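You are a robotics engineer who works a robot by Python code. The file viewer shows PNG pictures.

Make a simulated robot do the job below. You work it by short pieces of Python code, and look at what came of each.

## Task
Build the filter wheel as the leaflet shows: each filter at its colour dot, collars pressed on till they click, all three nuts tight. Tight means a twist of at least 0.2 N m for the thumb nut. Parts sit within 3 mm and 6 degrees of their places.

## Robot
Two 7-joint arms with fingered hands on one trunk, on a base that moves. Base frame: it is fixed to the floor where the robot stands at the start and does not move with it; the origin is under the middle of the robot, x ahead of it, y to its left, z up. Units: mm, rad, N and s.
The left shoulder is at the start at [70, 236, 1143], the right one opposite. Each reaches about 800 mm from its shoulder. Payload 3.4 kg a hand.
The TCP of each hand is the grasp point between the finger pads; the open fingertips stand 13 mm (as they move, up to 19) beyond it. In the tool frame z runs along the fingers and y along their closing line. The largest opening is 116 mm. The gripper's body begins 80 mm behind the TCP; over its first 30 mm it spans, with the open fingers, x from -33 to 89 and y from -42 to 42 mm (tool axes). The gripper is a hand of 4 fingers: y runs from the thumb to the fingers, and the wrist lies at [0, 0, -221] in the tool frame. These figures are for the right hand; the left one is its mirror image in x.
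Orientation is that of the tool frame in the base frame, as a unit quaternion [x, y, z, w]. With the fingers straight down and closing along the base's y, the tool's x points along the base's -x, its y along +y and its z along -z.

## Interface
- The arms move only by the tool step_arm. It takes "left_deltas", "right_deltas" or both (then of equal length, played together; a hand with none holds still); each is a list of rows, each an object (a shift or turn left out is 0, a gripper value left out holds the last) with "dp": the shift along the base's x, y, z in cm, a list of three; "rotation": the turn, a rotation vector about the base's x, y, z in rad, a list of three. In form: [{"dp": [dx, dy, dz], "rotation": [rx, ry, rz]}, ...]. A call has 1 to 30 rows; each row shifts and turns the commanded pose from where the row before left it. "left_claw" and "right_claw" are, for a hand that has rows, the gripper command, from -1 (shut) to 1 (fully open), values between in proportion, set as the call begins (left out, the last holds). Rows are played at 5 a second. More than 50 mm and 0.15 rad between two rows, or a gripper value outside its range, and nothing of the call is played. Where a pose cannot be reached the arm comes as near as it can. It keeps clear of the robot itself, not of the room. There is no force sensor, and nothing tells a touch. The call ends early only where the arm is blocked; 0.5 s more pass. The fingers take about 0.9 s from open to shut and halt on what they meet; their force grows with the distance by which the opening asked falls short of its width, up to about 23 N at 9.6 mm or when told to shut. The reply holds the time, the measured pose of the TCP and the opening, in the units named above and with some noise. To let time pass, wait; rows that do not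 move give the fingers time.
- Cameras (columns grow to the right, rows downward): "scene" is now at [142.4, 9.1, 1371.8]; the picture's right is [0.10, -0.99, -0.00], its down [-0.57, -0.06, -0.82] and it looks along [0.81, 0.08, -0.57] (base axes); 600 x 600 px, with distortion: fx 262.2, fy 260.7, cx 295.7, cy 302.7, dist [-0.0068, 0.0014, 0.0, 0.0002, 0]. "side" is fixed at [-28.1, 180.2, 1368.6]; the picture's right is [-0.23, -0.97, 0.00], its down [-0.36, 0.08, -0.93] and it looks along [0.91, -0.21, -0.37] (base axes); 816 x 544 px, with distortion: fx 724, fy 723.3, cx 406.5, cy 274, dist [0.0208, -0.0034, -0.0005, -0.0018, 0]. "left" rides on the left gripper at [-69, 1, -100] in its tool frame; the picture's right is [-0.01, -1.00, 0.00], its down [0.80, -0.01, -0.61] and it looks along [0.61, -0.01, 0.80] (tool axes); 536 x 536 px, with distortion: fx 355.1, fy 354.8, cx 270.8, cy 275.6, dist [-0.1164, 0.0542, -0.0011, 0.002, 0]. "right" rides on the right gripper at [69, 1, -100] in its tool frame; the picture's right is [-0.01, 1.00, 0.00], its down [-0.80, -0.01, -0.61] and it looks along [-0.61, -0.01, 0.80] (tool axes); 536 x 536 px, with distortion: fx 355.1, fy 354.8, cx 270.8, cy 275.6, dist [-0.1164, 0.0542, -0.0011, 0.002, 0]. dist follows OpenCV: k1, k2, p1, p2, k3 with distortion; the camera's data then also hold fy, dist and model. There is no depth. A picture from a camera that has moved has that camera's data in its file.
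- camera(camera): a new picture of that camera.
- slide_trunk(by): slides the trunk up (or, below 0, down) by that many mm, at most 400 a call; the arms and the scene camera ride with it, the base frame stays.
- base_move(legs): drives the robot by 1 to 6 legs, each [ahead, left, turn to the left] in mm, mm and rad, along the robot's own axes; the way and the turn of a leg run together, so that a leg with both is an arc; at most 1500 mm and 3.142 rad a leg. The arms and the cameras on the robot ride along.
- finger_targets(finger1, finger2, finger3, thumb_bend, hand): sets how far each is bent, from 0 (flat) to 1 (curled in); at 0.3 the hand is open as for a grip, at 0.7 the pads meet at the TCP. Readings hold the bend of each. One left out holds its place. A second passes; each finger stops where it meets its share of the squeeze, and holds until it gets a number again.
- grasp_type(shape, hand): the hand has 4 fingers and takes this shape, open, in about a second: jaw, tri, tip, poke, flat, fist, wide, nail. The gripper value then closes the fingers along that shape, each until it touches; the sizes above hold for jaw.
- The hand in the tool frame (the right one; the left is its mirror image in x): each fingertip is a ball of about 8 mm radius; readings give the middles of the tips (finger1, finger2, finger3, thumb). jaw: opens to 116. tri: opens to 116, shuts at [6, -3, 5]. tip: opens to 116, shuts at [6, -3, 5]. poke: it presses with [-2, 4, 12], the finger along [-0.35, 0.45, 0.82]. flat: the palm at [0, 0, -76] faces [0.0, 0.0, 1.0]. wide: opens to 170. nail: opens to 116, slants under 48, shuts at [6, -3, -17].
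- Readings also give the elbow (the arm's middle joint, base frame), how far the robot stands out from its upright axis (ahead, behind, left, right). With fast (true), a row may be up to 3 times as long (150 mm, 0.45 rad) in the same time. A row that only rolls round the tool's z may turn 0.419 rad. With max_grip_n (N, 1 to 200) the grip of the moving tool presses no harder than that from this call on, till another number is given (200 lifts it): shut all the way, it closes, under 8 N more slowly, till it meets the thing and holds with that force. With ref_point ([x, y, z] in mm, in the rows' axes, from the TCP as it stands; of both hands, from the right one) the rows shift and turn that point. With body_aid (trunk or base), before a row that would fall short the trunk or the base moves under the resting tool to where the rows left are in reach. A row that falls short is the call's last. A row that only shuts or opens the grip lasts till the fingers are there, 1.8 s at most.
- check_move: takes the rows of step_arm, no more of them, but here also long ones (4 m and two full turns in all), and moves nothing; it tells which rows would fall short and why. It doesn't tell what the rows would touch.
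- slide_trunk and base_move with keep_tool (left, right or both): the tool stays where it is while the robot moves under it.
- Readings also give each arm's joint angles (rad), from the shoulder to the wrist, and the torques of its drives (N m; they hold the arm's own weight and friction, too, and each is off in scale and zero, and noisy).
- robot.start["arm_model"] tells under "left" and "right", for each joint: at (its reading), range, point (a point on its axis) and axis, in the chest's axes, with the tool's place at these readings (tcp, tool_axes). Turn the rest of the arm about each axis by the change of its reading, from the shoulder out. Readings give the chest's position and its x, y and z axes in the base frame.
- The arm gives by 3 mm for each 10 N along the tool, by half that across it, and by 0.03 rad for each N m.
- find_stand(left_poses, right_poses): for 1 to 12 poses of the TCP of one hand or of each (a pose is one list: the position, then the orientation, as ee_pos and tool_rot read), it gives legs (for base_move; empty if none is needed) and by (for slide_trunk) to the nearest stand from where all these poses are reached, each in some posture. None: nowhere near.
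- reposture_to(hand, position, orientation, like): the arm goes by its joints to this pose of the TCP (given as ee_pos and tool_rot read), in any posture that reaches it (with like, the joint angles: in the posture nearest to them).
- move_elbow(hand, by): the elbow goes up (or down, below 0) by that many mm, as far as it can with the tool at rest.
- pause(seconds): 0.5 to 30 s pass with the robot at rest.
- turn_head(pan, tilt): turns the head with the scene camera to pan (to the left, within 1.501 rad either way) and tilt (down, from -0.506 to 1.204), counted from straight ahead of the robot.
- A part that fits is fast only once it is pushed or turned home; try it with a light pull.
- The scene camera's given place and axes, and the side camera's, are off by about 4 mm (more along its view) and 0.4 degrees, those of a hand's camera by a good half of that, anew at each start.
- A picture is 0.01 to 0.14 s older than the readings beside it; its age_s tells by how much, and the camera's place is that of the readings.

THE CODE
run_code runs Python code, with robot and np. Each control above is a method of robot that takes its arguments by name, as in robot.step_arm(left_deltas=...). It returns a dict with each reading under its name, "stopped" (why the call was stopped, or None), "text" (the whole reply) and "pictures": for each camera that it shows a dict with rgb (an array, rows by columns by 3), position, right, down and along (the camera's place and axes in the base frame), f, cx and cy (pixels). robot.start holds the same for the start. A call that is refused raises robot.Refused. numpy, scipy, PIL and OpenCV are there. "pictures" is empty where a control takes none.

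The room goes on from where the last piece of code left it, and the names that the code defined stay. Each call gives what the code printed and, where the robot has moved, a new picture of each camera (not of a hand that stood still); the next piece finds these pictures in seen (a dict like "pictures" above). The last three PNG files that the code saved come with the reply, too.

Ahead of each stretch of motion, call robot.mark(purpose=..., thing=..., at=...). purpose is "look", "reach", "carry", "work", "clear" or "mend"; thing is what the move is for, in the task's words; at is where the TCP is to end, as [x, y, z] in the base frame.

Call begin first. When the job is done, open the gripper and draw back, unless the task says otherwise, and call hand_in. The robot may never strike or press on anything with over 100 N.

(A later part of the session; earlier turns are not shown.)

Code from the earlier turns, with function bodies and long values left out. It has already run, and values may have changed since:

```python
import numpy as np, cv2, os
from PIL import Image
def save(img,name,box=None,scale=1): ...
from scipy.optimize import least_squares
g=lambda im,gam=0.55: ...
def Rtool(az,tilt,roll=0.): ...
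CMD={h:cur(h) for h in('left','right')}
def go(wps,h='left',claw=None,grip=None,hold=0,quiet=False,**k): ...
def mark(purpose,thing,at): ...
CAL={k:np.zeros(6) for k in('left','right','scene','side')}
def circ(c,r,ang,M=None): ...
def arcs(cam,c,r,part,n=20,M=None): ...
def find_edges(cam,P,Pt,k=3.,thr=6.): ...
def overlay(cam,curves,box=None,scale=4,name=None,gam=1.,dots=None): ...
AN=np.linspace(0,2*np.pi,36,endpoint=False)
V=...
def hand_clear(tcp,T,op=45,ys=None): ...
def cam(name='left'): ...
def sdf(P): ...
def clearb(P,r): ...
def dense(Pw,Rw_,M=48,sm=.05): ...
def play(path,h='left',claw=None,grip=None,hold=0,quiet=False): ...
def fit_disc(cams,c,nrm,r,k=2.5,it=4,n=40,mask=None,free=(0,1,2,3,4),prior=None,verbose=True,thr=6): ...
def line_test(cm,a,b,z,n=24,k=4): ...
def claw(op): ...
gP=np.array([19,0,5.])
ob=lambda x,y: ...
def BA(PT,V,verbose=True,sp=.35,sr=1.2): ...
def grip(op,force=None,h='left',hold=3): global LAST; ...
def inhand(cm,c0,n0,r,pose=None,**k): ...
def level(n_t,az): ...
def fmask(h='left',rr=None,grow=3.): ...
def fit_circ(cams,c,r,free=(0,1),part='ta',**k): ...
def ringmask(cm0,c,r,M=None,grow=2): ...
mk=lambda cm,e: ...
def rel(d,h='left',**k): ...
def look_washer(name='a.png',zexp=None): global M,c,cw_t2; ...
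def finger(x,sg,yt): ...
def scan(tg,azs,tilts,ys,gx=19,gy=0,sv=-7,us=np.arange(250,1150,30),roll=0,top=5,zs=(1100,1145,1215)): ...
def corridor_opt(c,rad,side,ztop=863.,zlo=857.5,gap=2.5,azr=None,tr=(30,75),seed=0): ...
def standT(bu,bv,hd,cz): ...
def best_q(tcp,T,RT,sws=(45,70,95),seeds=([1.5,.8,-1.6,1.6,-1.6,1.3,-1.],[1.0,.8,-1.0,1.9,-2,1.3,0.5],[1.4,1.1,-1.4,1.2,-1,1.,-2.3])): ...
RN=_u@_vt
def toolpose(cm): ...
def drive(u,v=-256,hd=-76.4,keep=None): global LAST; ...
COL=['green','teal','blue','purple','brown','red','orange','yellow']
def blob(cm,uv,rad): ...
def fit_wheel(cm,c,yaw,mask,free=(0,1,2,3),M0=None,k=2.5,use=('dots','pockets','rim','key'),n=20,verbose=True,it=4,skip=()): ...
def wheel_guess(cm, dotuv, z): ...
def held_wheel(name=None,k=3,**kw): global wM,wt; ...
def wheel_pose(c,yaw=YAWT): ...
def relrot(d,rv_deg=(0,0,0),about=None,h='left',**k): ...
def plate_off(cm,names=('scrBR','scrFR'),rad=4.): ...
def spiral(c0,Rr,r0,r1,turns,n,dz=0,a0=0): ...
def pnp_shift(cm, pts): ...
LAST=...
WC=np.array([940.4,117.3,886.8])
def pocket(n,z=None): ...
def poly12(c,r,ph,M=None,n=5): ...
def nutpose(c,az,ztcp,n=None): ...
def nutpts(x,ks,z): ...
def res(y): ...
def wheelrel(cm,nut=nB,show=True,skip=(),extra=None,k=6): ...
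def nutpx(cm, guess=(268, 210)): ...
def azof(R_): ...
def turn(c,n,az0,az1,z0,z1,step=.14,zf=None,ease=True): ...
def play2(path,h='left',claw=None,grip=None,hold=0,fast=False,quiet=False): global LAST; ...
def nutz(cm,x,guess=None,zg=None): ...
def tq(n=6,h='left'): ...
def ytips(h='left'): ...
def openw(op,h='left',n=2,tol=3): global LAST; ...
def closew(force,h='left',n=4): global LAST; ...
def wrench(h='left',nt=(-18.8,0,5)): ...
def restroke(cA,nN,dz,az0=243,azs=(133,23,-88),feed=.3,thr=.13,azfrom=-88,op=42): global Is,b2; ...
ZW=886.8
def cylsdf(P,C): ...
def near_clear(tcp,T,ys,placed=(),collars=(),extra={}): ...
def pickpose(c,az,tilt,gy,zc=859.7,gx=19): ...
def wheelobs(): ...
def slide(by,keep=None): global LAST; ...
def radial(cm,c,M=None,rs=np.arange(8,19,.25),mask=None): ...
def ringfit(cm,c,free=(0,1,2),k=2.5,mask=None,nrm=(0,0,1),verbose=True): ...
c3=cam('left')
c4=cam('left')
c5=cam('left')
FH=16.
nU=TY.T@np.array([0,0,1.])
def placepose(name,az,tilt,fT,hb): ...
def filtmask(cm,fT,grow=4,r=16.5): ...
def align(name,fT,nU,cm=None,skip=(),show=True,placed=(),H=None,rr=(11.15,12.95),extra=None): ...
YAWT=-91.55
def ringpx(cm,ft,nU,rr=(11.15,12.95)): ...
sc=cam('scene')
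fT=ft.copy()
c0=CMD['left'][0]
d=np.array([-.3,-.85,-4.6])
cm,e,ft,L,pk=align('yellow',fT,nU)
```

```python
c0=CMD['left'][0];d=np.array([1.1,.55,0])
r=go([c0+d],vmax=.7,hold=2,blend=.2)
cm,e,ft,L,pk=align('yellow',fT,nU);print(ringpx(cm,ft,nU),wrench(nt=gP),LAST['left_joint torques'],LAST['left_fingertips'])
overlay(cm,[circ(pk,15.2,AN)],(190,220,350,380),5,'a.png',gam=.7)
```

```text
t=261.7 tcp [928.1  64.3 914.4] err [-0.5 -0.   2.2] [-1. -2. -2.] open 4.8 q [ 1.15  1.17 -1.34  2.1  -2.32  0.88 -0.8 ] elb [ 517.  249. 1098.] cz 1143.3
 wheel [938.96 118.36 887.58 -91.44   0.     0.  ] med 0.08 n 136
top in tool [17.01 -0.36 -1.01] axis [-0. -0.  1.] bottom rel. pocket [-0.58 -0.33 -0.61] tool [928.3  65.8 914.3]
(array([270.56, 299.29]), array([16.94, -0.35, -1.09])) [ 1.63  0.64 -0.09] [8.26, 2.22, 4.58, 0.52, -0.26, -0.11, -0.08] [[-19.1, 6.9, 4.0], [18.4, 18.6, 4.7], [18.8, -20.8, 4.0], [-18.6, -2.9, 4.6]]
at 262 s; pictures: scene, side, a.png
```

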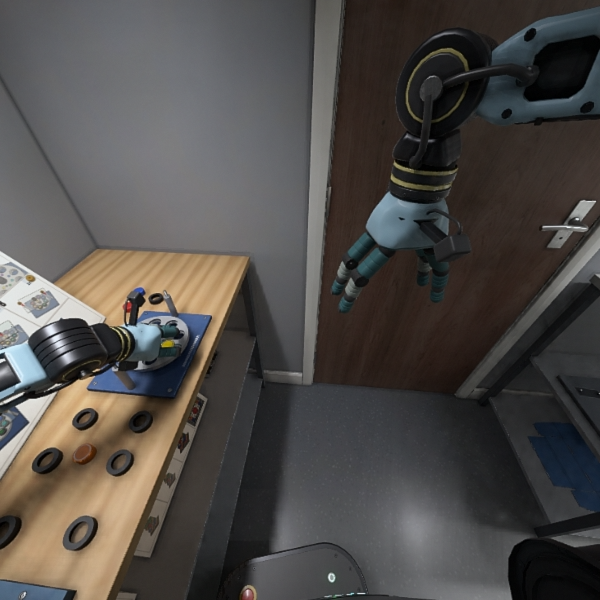

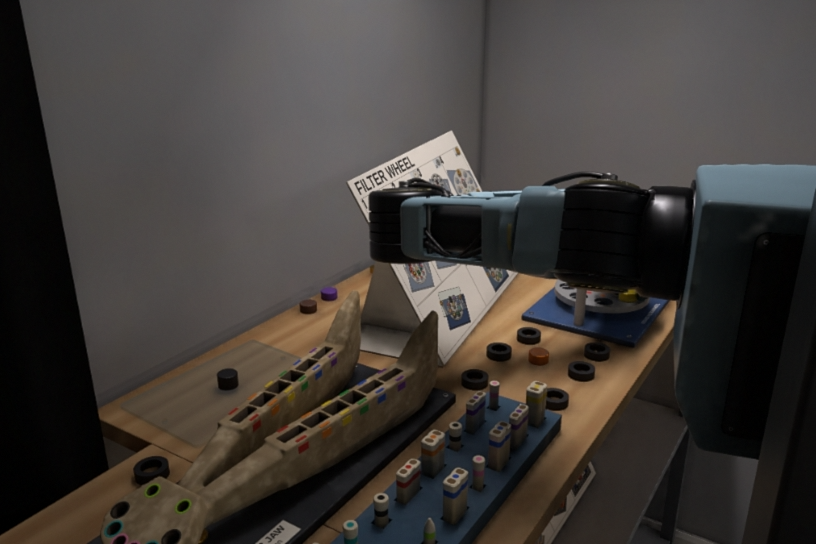

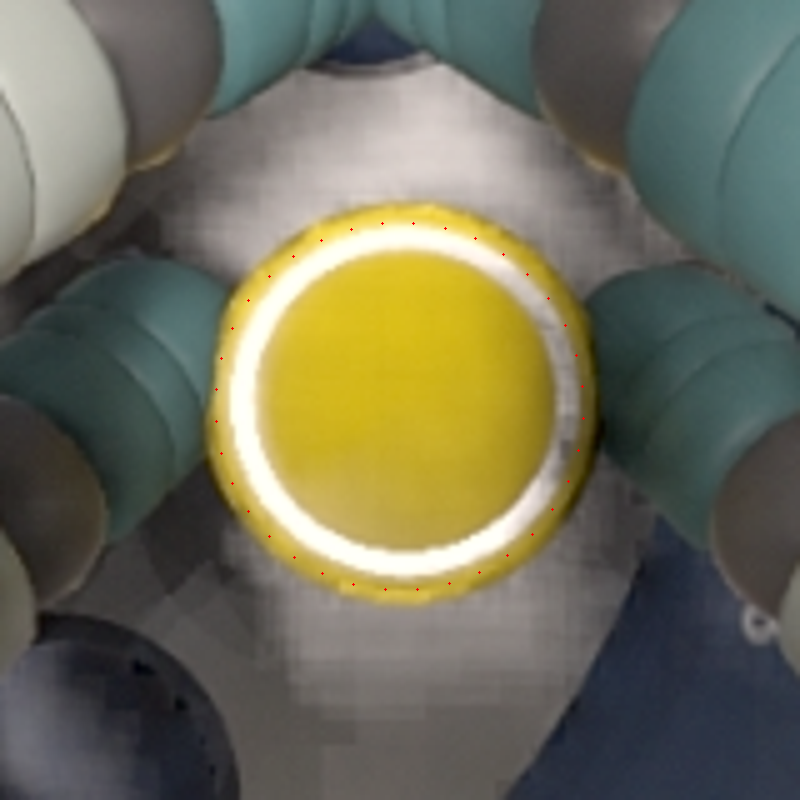

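```python
c0=CMD['left'][0];R0=CMD['left'][1]
pth=[(c0,R0),(c0+[.1,0,1.8],R0),(c0+[.2,.1,1.9],R0),(c0+[.2,.1,1.9],R0),(c0+[.1,.05,.8],R0),(c0+[0,0,-.4],R0)]
r=play(pth,hold=2)
cm,e,ft,L,pk=align('yellow',fT,nU);print(ringpx(cm,ft,nU),wrench(nt=gP),LAST['left_joint torques'],LAST['left_fingertips'])
overlay(cm,[circ(pk,15.2,AN)],(190,220,350,380),5,'a.png',gam=.7)
```

```text
t=263.2 tcp [927.7  64.9 913.5] err [-0.9  0.5  1.7] [ 2. -3. -1.] open 4.8 q [ 1.14  1.17 -1.34  2.1  -2.32  0.88 -0.79] elb [ 517.  250. 1096.] cz 1143.4
 wheel [939.23 117.58 887.12 -91.51   0.     0.  ] med 0.09 n 135
top in tool [17.04 -0.23 -1.05] axis [-0.01 -0.    1.  ] bottom rel. pocket [ 0.08 -0.08 -0.62] tool [929.1  65.2 913.9]
(array([270.25, 299.42]), array([16.96, -0.24, -1.14])) [-2.68 -0.44 -0.03] [6.75, 1.46, 3.0, 0.51, 0.34, 0.19, -0.01] [[-19.1, 6.9, 4.0], [18.4, 18.6, 4.7], [18.8, -20.8, 4.0], [-18.6, -2.9, 4.6]]
at 263 s; pictures: scene, side, a.png
```

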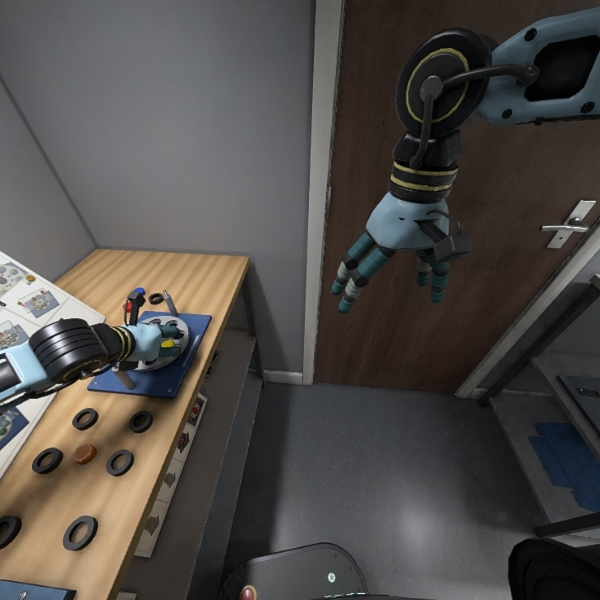

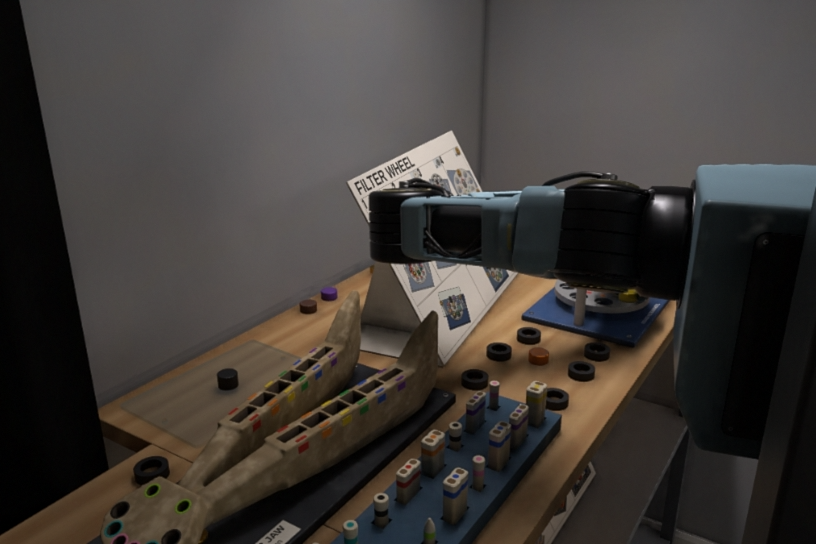

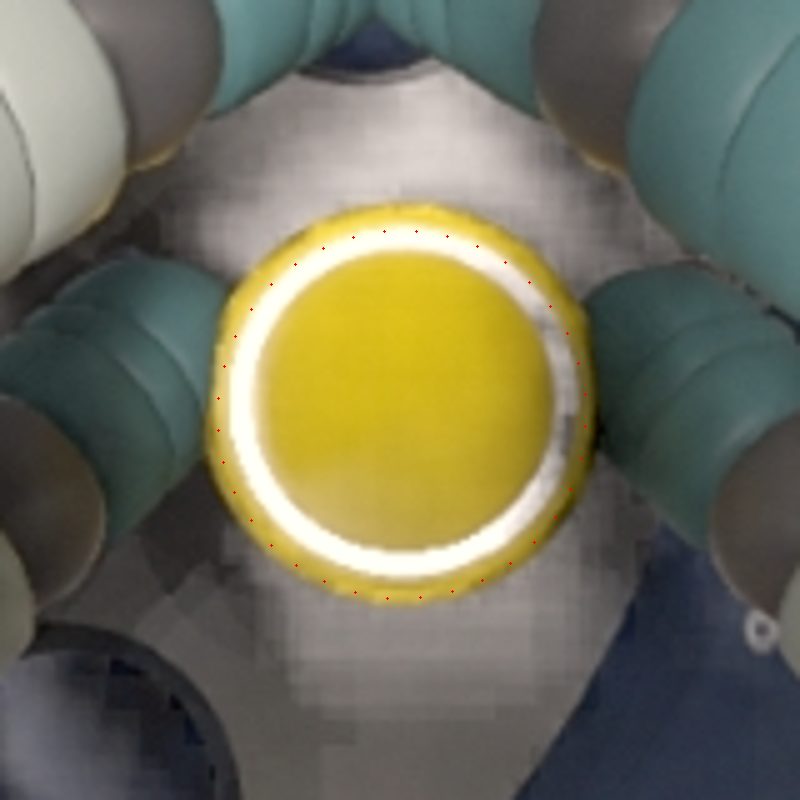

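```python
c0=CMD['left'][0];R0=CMD['left'][1];cc=c0+[-.8,.2,1.3]
pth=[(c0,R0),(cc,R0)]+spiral(cc,R0,.5,1.3,1.5,12,a0=np.pi*.75)+[(cc+[0,0,-.4],R0),(cc+[0,0,-1.3],R0)]
r=play(pth,hold=2)
cm,e,ft,L,pk=align('yellow',fT,nU);print(ringpx(cm,ft,nU),wrench(nt=gP),LAST['left_joint torques'],LAST['left_fingertips'])
overlay(cm,[circ(pk,15.2,AN)],(190,220,350,380),5,'a.png',gam=.7)
```

```text
t=266.7 tcp [929.3  66.1 914.5] err [1.5 1.5 2.7] [ 2. -1. -3.] open 4.8 q [ 1.14  1.17 -1.34  2.1  -2.31  0.88 -0.8 ] elb [ 516.  249. 1096.] cz 1143.4
 wheel [939.54 117.8  887.89 -91.52   0.     0.  ] med 0.08 n 126
top in tool [17.07 -0.33 -1.08] axis [-0. -0.  1.] bottom rel. pocket [-0.98  0.05 -0.62] tool [928.5  65.6 914.6]
(array([270.48, 299.54]), array([17.02, -0.32, -1.14])) [0.63 0.43 0.03] [7.79, 1.87, 4.47, 0.12, -0.12, 0.02, 0.01] [[-19.1, 6.9, 4.0], [18.4, 18.6, 4.7], [18.8, -20.8, 4.0], [-18.6, -2.9, 4.6]]
at 267 s; pictures: scene, side, a.png
```

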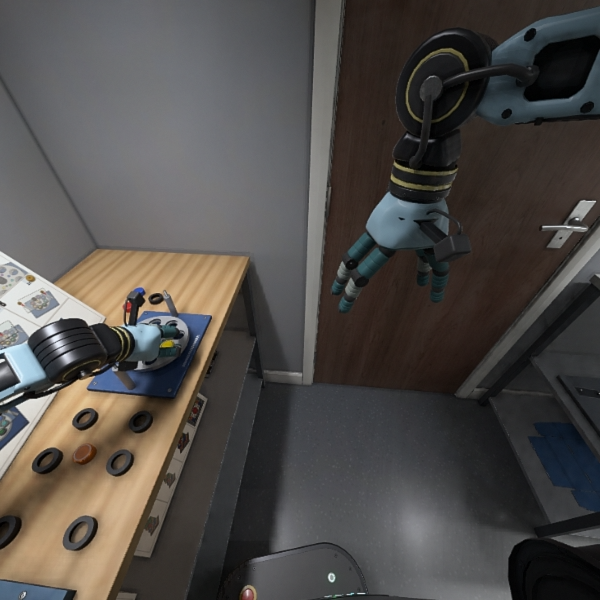

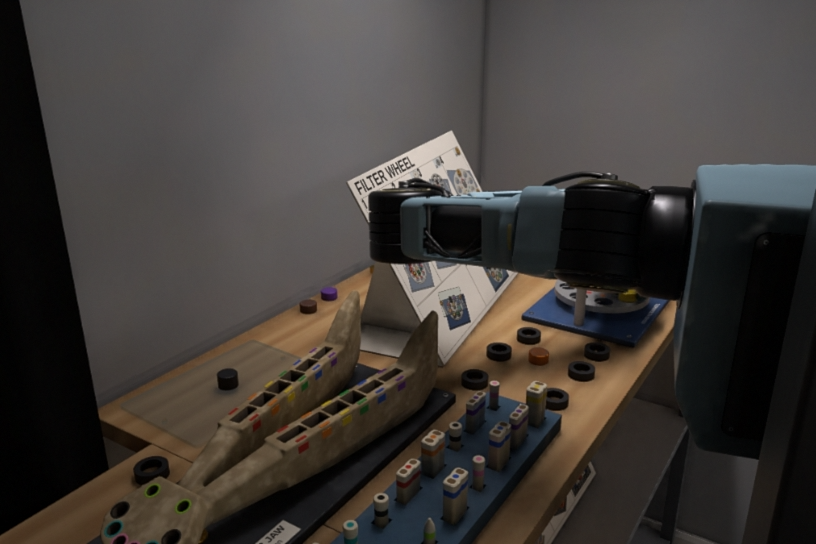

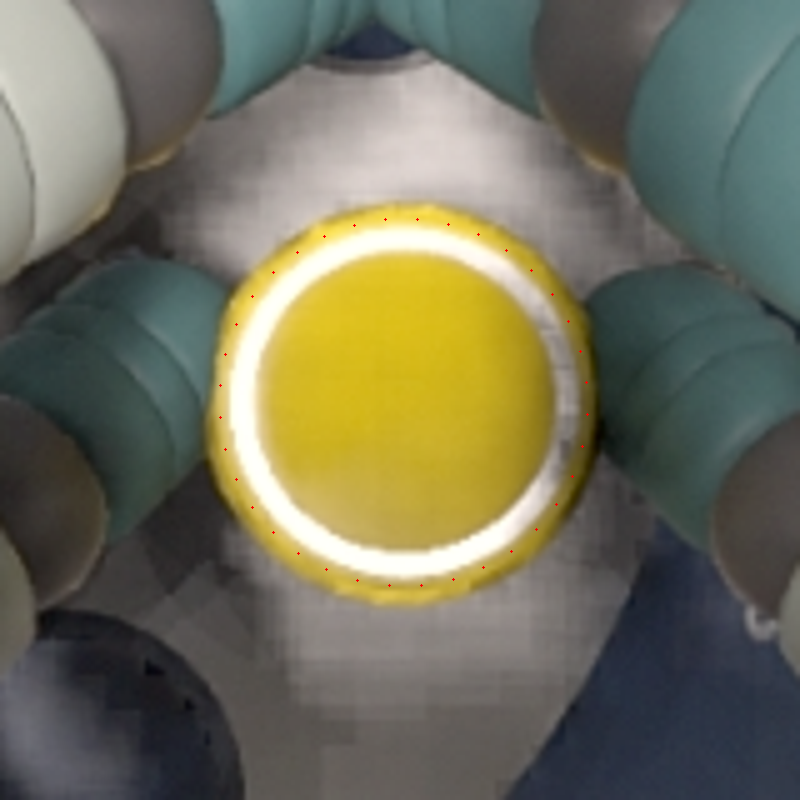

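```python
def tipin(e,fB,az,tilt,dip=6,back=1.5,depth=3.2,lift=1.5,pre=None):
    """e: measured bottom offset from the pocket for the *unloaded commanded* pose"""
    c0,R0=CMD['left'];B0=c0+R0@fB-e;d=np.array([np.cos(np.radians(az)),np.sin(np.radians(az)),0])
    K=[(-back*.6,lift+.7,dip*.5),(-back,lift,dip),(-back,0,dip),(-back,-1.3,dip),(-back*.3,-1.7,dip),(.5,-2.1,dip),(1.2,-2.5,dip),(1.2,-depth,dip*.6),(.7,-depth,dip*.25),(.2,-depth,0)]
    if pre: K=pre+K
    out=[(c0,R0)]
    for s,z,t in K:
        T=Rtool(az,tilt-t);out.append((B0+d*s+[0,0,z]-T@fB,T))
    return out
fB=ft-FH*nU
eU=np.array([-.9,.1,-3.1])   # unloaded equivalent of the present command (rim = 0)
pth=tipin(eU,fB,-6,45,pre=[(-.9,.3,0)])
r=play(pth,hold=2)
cm,e,ft,L,pk=align('yellow',fT,nU);print(ringpx(cm,ft,nU),wrench(nt=gP),LAST['left_joint torques'],LAST['left_fingertips'])
overlay(cm,[circ(pk,15.2,AN)],(190,220,350,380),5,'a.png',gam=.7)
```

```text
t=269.4 tcp [929.2  65.2 913.9] err [0.4 0.7 2.2] [ 2. -6. -4.] open 5.0 q [ 1.13  1.17 -1.33  2.1  -2.32  0.88 -0.8 ] elb [ 518.  249. 1095.] cz 1143.3
 wheel [940.56 118.08 887.73 -91.56   0.     0.  ] med 0.08 n 139
top in tool [17.11 -0.29 -1.12] axis [-0.01 -0.    1.  ] bottom rel. pocket [ 0.25  0.41 -0.71] tool [930.6  66.2 914.4]
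(array([270.37, 299.71]), array([17.11, -0.28, -1.13])) [-2.48  0.46 -0.12] [6.24, 2.39, 3.07, 0.88, 0.2, 0.28, -0.09] [[-19.1, 6.9, 4.0], [18.4, 18.6, 4.7], [18.8, -20.8, 4.0], [-18.6, -2.9, 4.6]]
at 269 s; pictures: scene, side, a.png
```

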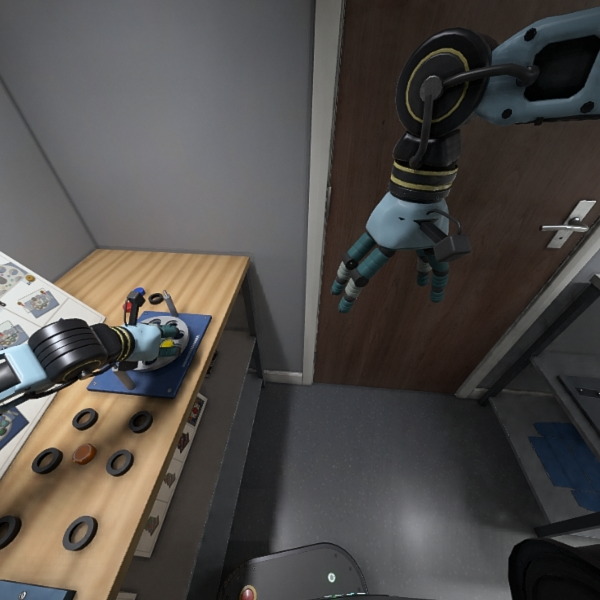

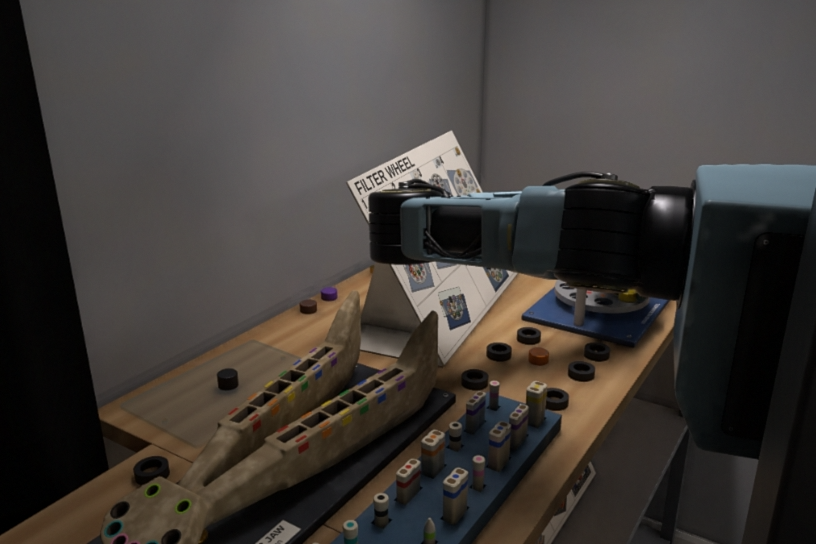

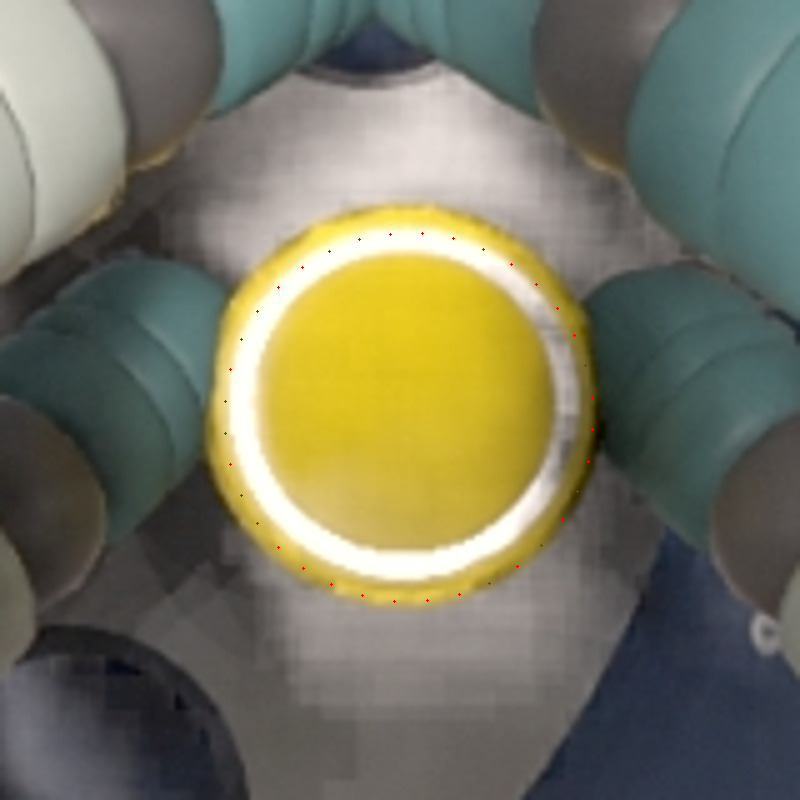

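```python
c0,R0=CMD['left']
play([(c0,R0),(c0+[-.4,-.35,1.4],R0),(c0+[-.5,-.4,2.4],R0)],quiet=True)
mark('clear','yellow filter',c0+[0,0,40])
openw(36)
cm=cam('left');p_,R_t=toolpose(cm)
cm,e,ft2,L,pk=align('yellow',fT,nU,cm=cm)
c_,M_=fit_disc([cm],pk+[0,0,11],[0,0,1],[11.15,12.95],k=2.5,free=(0,1,2),mask=fmask());print('top rel pocket',c_-pk)
overlay(cm,[circ(pk,15.2,AN)],(190,220,350,380),5,'a.png',gam=.7)
sd=cam('side');save(g(sd.rgb,.7),'b.png',box=(540,260,680,340),scale=7)
```

```text
open 0 [ 25.8  26.2 -25.9 -25.9] 271.3
 wheel [939.99 117.29 886.92 -91.52   0.     0.  ] med 0.11 n 151
top in tool [16.9   0.34 -0.9 ] axis [-0. -0.  1.] bottom rel. pocket [-0.5   0.55 -0.16] tool [929.1  65.  914.1]
 disc [917.29  65.96 897.53] n [0. 0. 1.] med 0.72 66
top rel pocket [ 0.1  -0.17 10.6 ]
at 271 s; pictures: scene, left, side, a.png, b.png
```

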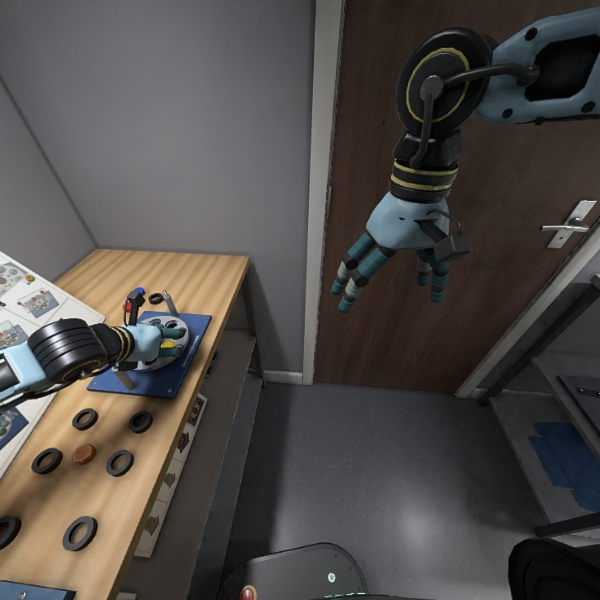

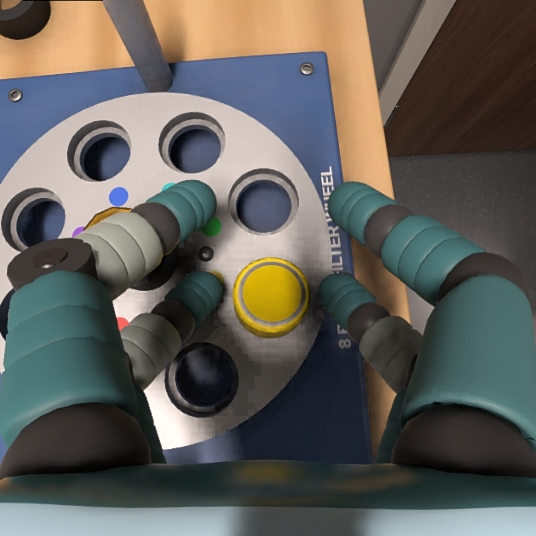

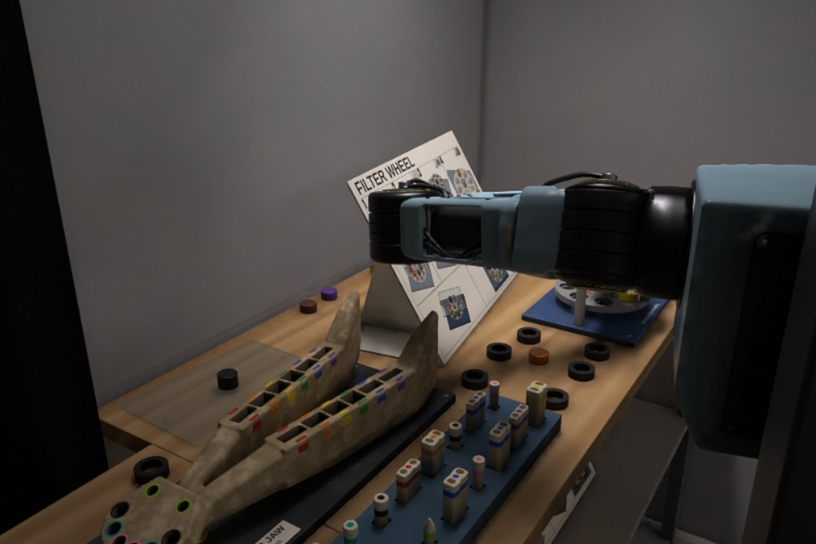

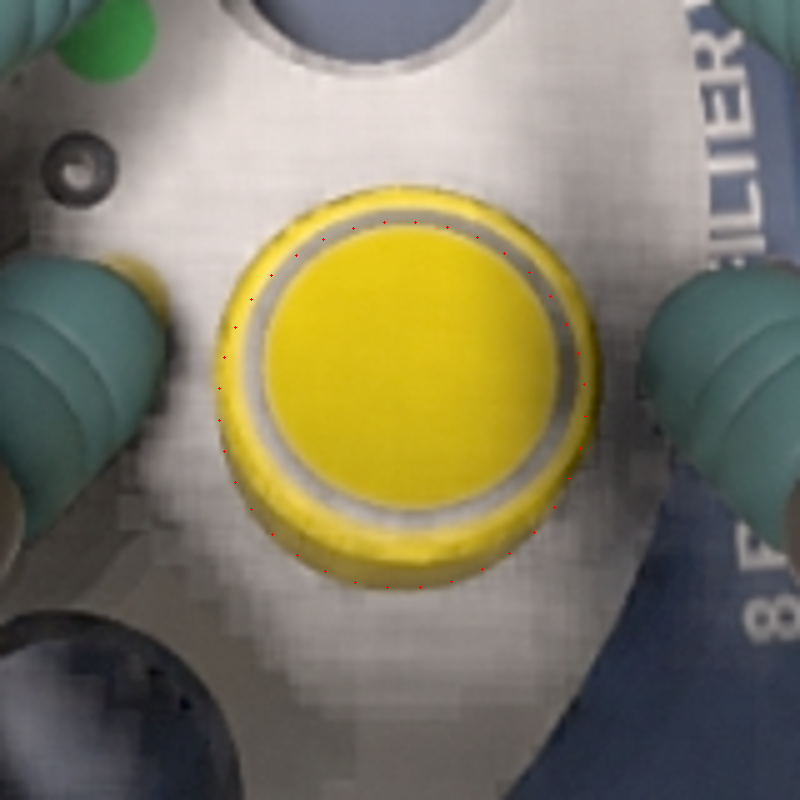

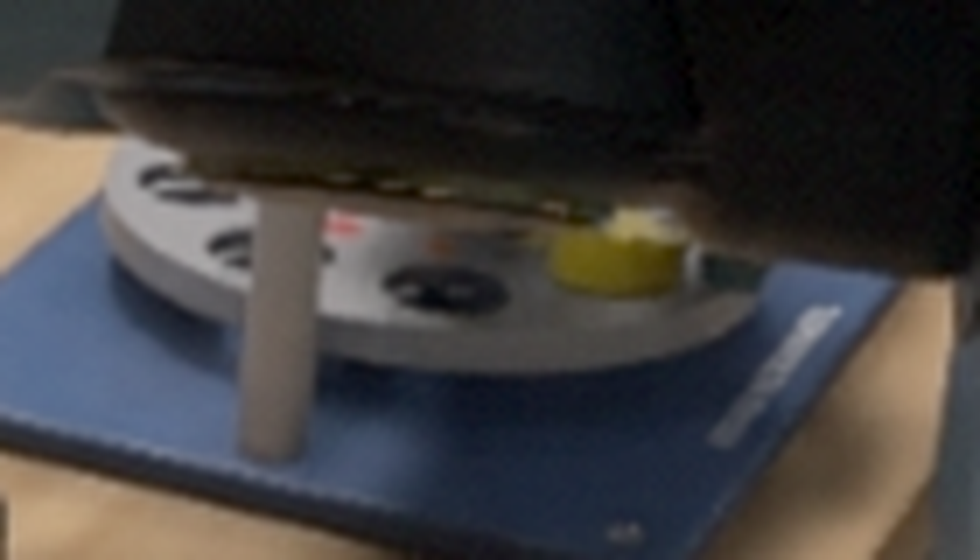

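```python
def fitfilter(cm,c,n,mask,rb=14.9,use_bottom=True,H=15.5,k=2.5):
    """top centre and axis from the ring edges and the visible lower rim"""
    x=np.r_[c,n[0],n[1]].astype(float);an=np.linspace(0,2*np.pi,40,endpoint=False)
    def Mx(x):
        n=np.array([x[3],x[4],np.sqrt(1-x[3]**2-x[4]**2)]);a=np.cross([0,1,0],n);a/=np.linalg.norm(a);return np.stack([a,np.cross(n,a),n],1)
    def P(x,r,h,a): M=Mx(x);return circ(x[:3]-h*M[:,2],r,a,M)
    for it in range(5):
        obs=[]
        parts=[(11.15,0,an),(12.95,0,an)]
        if use_bottom:
            ab=arcs(cm,x[:3]-H*Mx(x)[:,2],rb,'near',14,Mx(x))
            if len(ab): parts.append((rb,H,ab[2:-2]))
        for r_,h,a in parts:
            e,nn,ok=find_edges(cm,P(x,r_,h,a),P(x,r_,h,a+.01),k if (it<2 and h>0) else 1.6);ok&=mask(cm,e);obs.append((r_,h,a[ok],e[ok],nn[ok]))
        res=lambda y:np.concatenate([((cm.proj(P(y,r_,h,a))-e)*nn).sum(1) for r_,h,a,e,nn in obs if len(a)])
        s=least_squares(res,x,loss='cauchy',f_scale=.3);x=s.x
    print('fit',x.round(3),np.median(np.abs(s.fun)).round(2),[len(o[2]) for o in obs])
    return x[:3],Mx(x)[:,2],[P(x,11.15,0,an),P(x,12.95,0,an),P(x,rb,H,an)]
c0_=cm.onz((271.8,293.3),pk[2]+13.3)
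cF,nF,cv=fitfilter(cm,c0_,np.array([.17,0,.98]),fmask())
print('top rel',cF-pk,'bottom rel',cF-16*nF-pk,'tilt',np.degrees(np.arccos(nF[2])),'pinch centre rel',p_+R_t@gP-pk)
overlay(cm,cv,(220,245,325,350),8,'a.png',gam=.8)
```

```text
code137:6: RuntimeWarning: invalid value encountered in sqrt
  n=np.array([x[3],x[4],np.sqrt(1-x[3]**2-x[4]**2)]);a=np.cross([0,1,0],n);a/=np.linalg.norm(a);return np.stack([a,np.cross(n,a),n],1)
fit [919.31  65.26 898.46   0.2   -0.09] 0.18 [40, 40, 10]
top rel [ 2.11 -0.88 11.53] bottom rel [-1.1   0.5  -4.08] tilt 12.639738660791773 pinch centre rel [ 2.11 -0.09 10.18]
at 271 s; pictures: a.png
```

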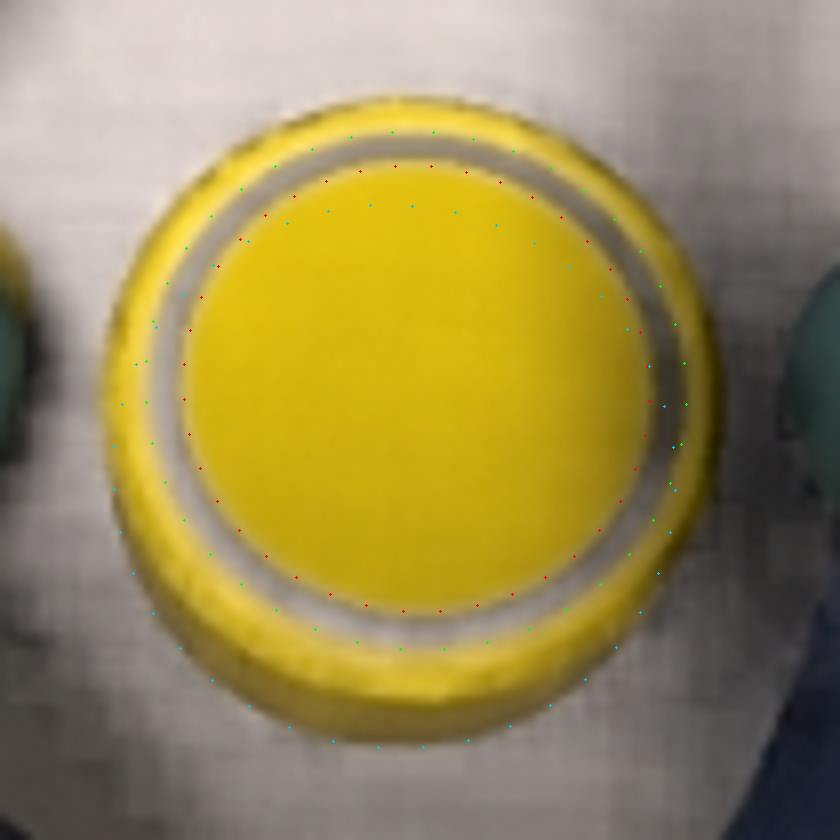

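```python
mark('mend','yellow filter',CMD['left'][0])
closew(9,n=5)
cm=cam('left');I1=overlay(cm,[],(220,245,325,350),4.5,gam=.8)
c0,R0=CMD['left'];p_,R_t=toolpose(cm)
Bt=R0.T@(np.array([-.9,.4,-3.])-np.array([2.11,-.09,10.18]))+gP   # bottom centre in the tool frame
B0=c0+R0@Bt
pth=[(c0,R0)]
for s in (.15,.4,.7,.9,1.):
    T=Rtool(-6,45+10*s);pth.append((B0+np.array([1.3,-.3,0])*s+[0,0,.9*min(1,2.5*s)-.4*s]-T@Bt,T))
print(near_clear(*pth[-1],[7,20,20,4]),near_clear(*pth[-1],[26]*4),hand_clear(*pth[-1],36))
play(pth,hold=1)
cm=cam('left');I2=overlay(cm,[],(220,245,325,350),4.5,gam=.8);save(np.hstack([I1,I2]),'a.png')
print(LAST['left_fingertips'],wrench(nt=gP))
```

```text
closed [  8.2  19.3 -20.   -2.6] 277.3
(np.float64(4.2), 'sL', np.float64(11.2)) (np.float64(4.2), 'sL', np.float64(11.4)) {'obs': np.float64(3.253709319672005), 'wall': np.float64(454.33749070329327), 'table': np.float64(54.51100657969596), 'rw': np.float64(435.112631493369)}
t=278.8 tcp [926.5  65.4 916.4] err [ 2.2  1.1 -0. ] [ 6. -1. -0.] open 4.9 q [ 1.02  1.24 -1.32  2.18 -2.62  0.73 -0.6 ] elb [ 495.  252. 1089.] cz 1144.0
[[-18.7, 8.2, 3.5], [18.7, 19.3, 5.2], [18.9, -20.0, 4.0], [-18.7, -2.6, 4.1]] [ 3.68 -0.95  0.03]
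at 279 s; pictures: scene, left, side, a.png
```

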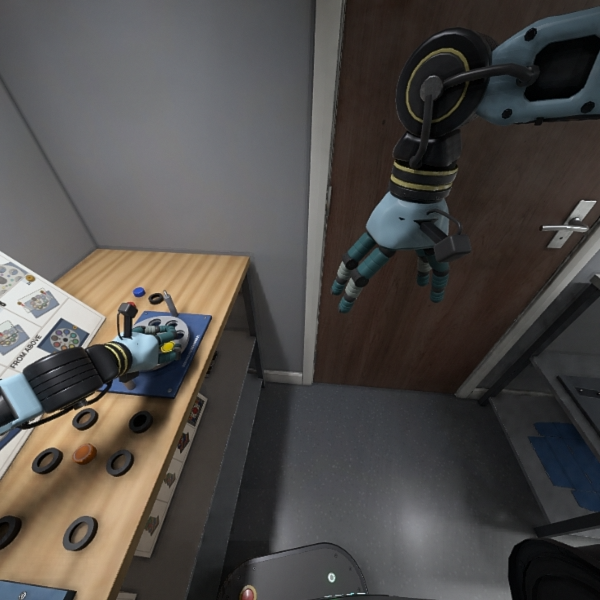

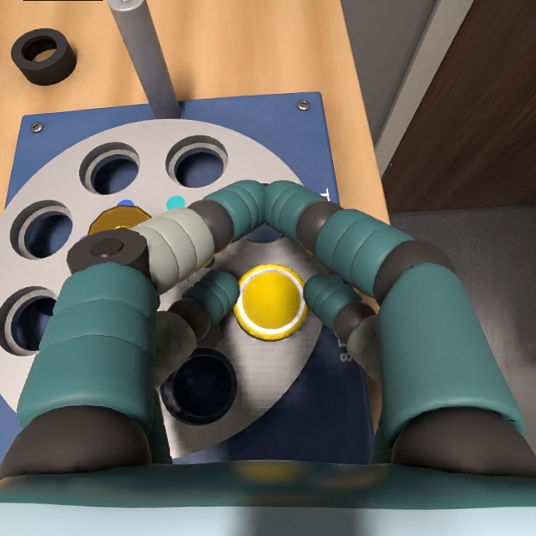

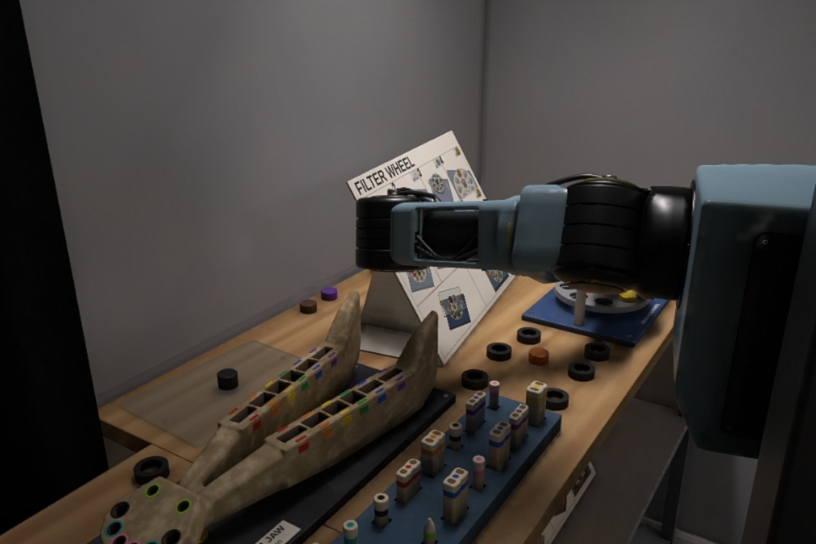

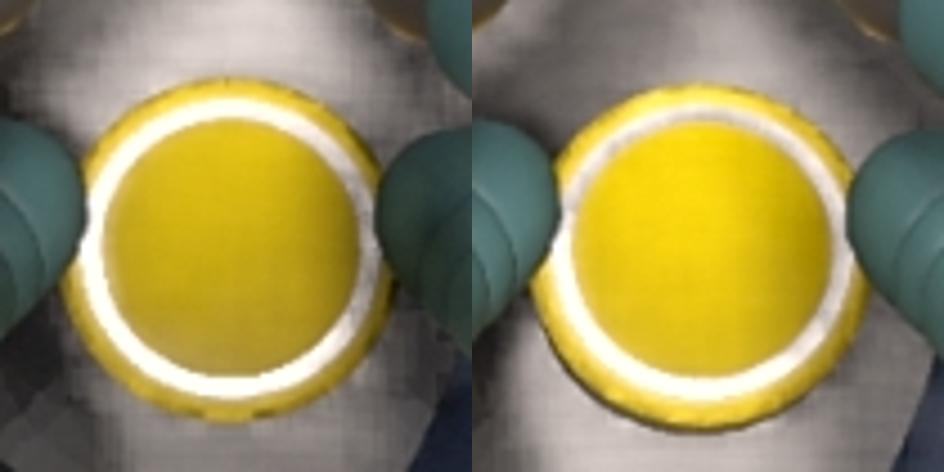

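```python
mark('clear','yellow filter',CMD['left'][0]+[0,0,40])
openw(36)
def pocketfit(cm,placed=(),extra=(),show=True):
    fm=fmask();ms=[fm]+[ringmask(cm,np.r_[pocket(n)[:2],z],16,grow=3) for n in placed for z in (ZW,ZW+11)]+[ringmask(cm,[940.35,117.25,z],14,grow=3) for z in (895,903,910,917)]+list(extra)
    mk=lambda c_,e:np.all([m(c_,e) for m in ms],0);sk=tuple(COL.index(n) for n in placed)
    x,M,L=fit_wheel(cm,WC,YAWT,mk,k=6,free=(0,1,2,3),it=5,verbose=False,skip=sk)
    x,M,L=fit_wheel(cm,x[:3],x[3],mk,k=2.5,free=(0,1,2,3),skip=sk,verbose=show)
    return lambda name:x[:3]+56*np.array([np.cos(np.radians(x[3]+22.5+45*COL.index(name))),np.sin(np.radians(x[3]+22.5+45*COL.index(name))),0])
cm=cam('left');PK=pocketfit(cm,['yellow']);pk=PK('yellow')
c_,M_=fit_disc([cm],pk+[0,0,10.5],[0,0,1],[11.15,12.95],k=2.2,free=(0,1,2),mask=fmask());print('top rel pocket',c_-pk)
overlay(cm,[circ(pk,15.2,AN),circ(c_,11.15,AN)],(190,220,350,380),5,'a.png',gam=.7)
```

```text
open 0 [ 26.4  26.7 -27.2 -25.8] 279.9
 wheel [939.01 117.51 887.92 -91.4    0.     0.  ] med 0.09 n 138
 disc [916.14  66.   897.92] n [0. 0. 1.] med 0.13 80
top rel pocket [-0.18 -0.31  9.99]
at 280 s; pictures: scene, left, side, a.png
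```

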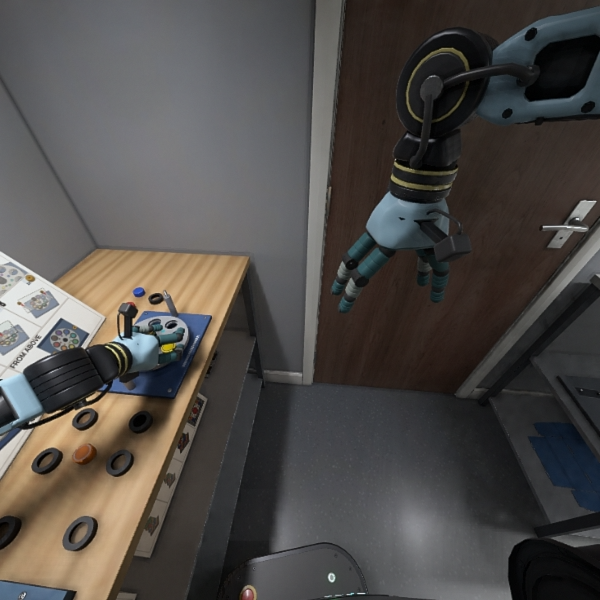

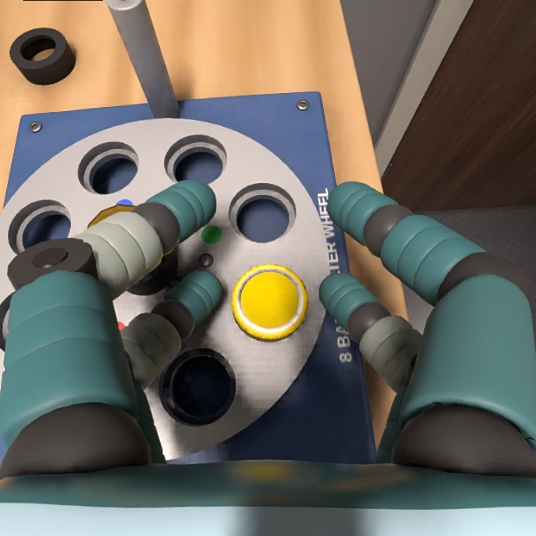

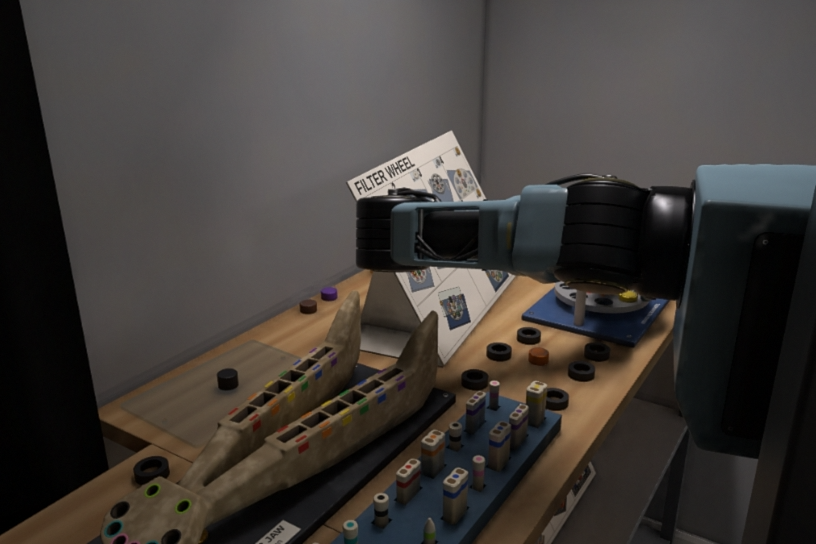

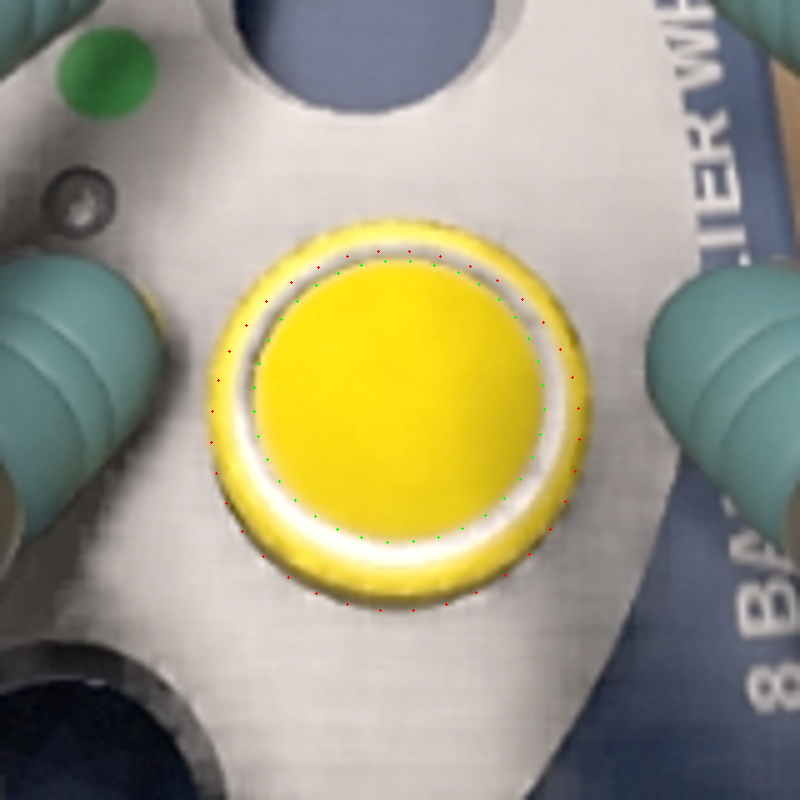

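```python
print(CAL)
ks=[k for k in V if V[k].name=='left'];print(ks)
th_=[np.array(Image.fromarray(V[k].rgb).resize((200,200))) for k in ks]
while len(th_)%6: th_.append(th_[0]*0)
save(np.vstack([np.hstack(th_[i:i+6]) for i in range(0,len(th_),6)]),'a.png')
```

```text
{'left': array([ 0.36, -0.03,  0.04,  0.24, -1.11, -2.51]), 'right': array([-1.04, -0.09,  0.26,  0.06,  2.06,  3.49]), 'scene': array([2.41, 1.6 , 3.32, 9.54, 7.68, 5.43]), 'side': array([ 1.04, -1.75, -1.55, -2.33, -2.13,  2.45])}
['E', 'F', 'G', 'H', 'L0', 'I', 'J', 'K', 'M', 'N', 'O', 'Q', 'R', 'T', 'U', 'W', 'cov1', 'y2']
at 280 s; pictures: a.png
```

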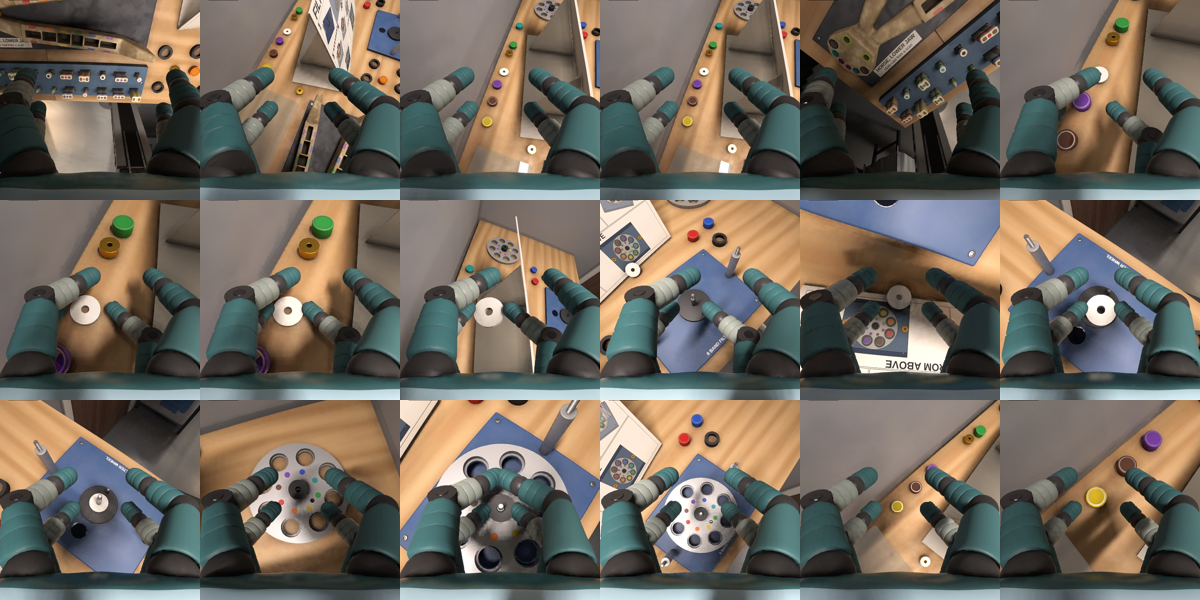

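```python
def ballsil(cm,ct,r,cal=None,n=36):
    p_,R_t=toolpose(cm);C=p_+R_t@np.array(ct,float);o=cm.pose(cal)[1];d=C-o;D=np.linalg.norm(d);d/=D
    a=np.cross(d,R_t[:,1]);a/=np.linalg.norm(a);M=np.stack([a,np.cross(d,a),d],1)
    return circ(C-d*r*r/D,r*np.sqrt(1-r*r/D/D),np.linspace(0,2*np.pi,n,endpoint=False),M)
ims=[]
for cm,yy,boxes in ((V['E'],66,[(30,160,130,260),(410,160,510,260),(50,255,150,355),(390,255,490,355)]),(c3,27.95,[(130,160,230,260),(315,160,415,260),(145,250,245,350),(300,250,400,350)])):
    cv=[ballsil(cm,[x,s*yy,5],8) for x in (-19,19) for s in (1,-1)]
    ims.append(np.hstack([overlay(cm,cv,b,3.5,gam=.55) for b in boxes]))
save(np.vstack(ims),'a.png')
print(V['E'].c.keys(),RN)
```

```text
dict_keys(['position', 'right', 'down', 'along', 'f', 'cx', 'cy', 'fy', 'dist', 'model', 'age_s', 'rgb']) [[-0.01  0.79  0.61]
 [-1.   -0.01 -0.01]
 [-0.   -0.61  0.79]]
at 280 s; pictures: a.png
```

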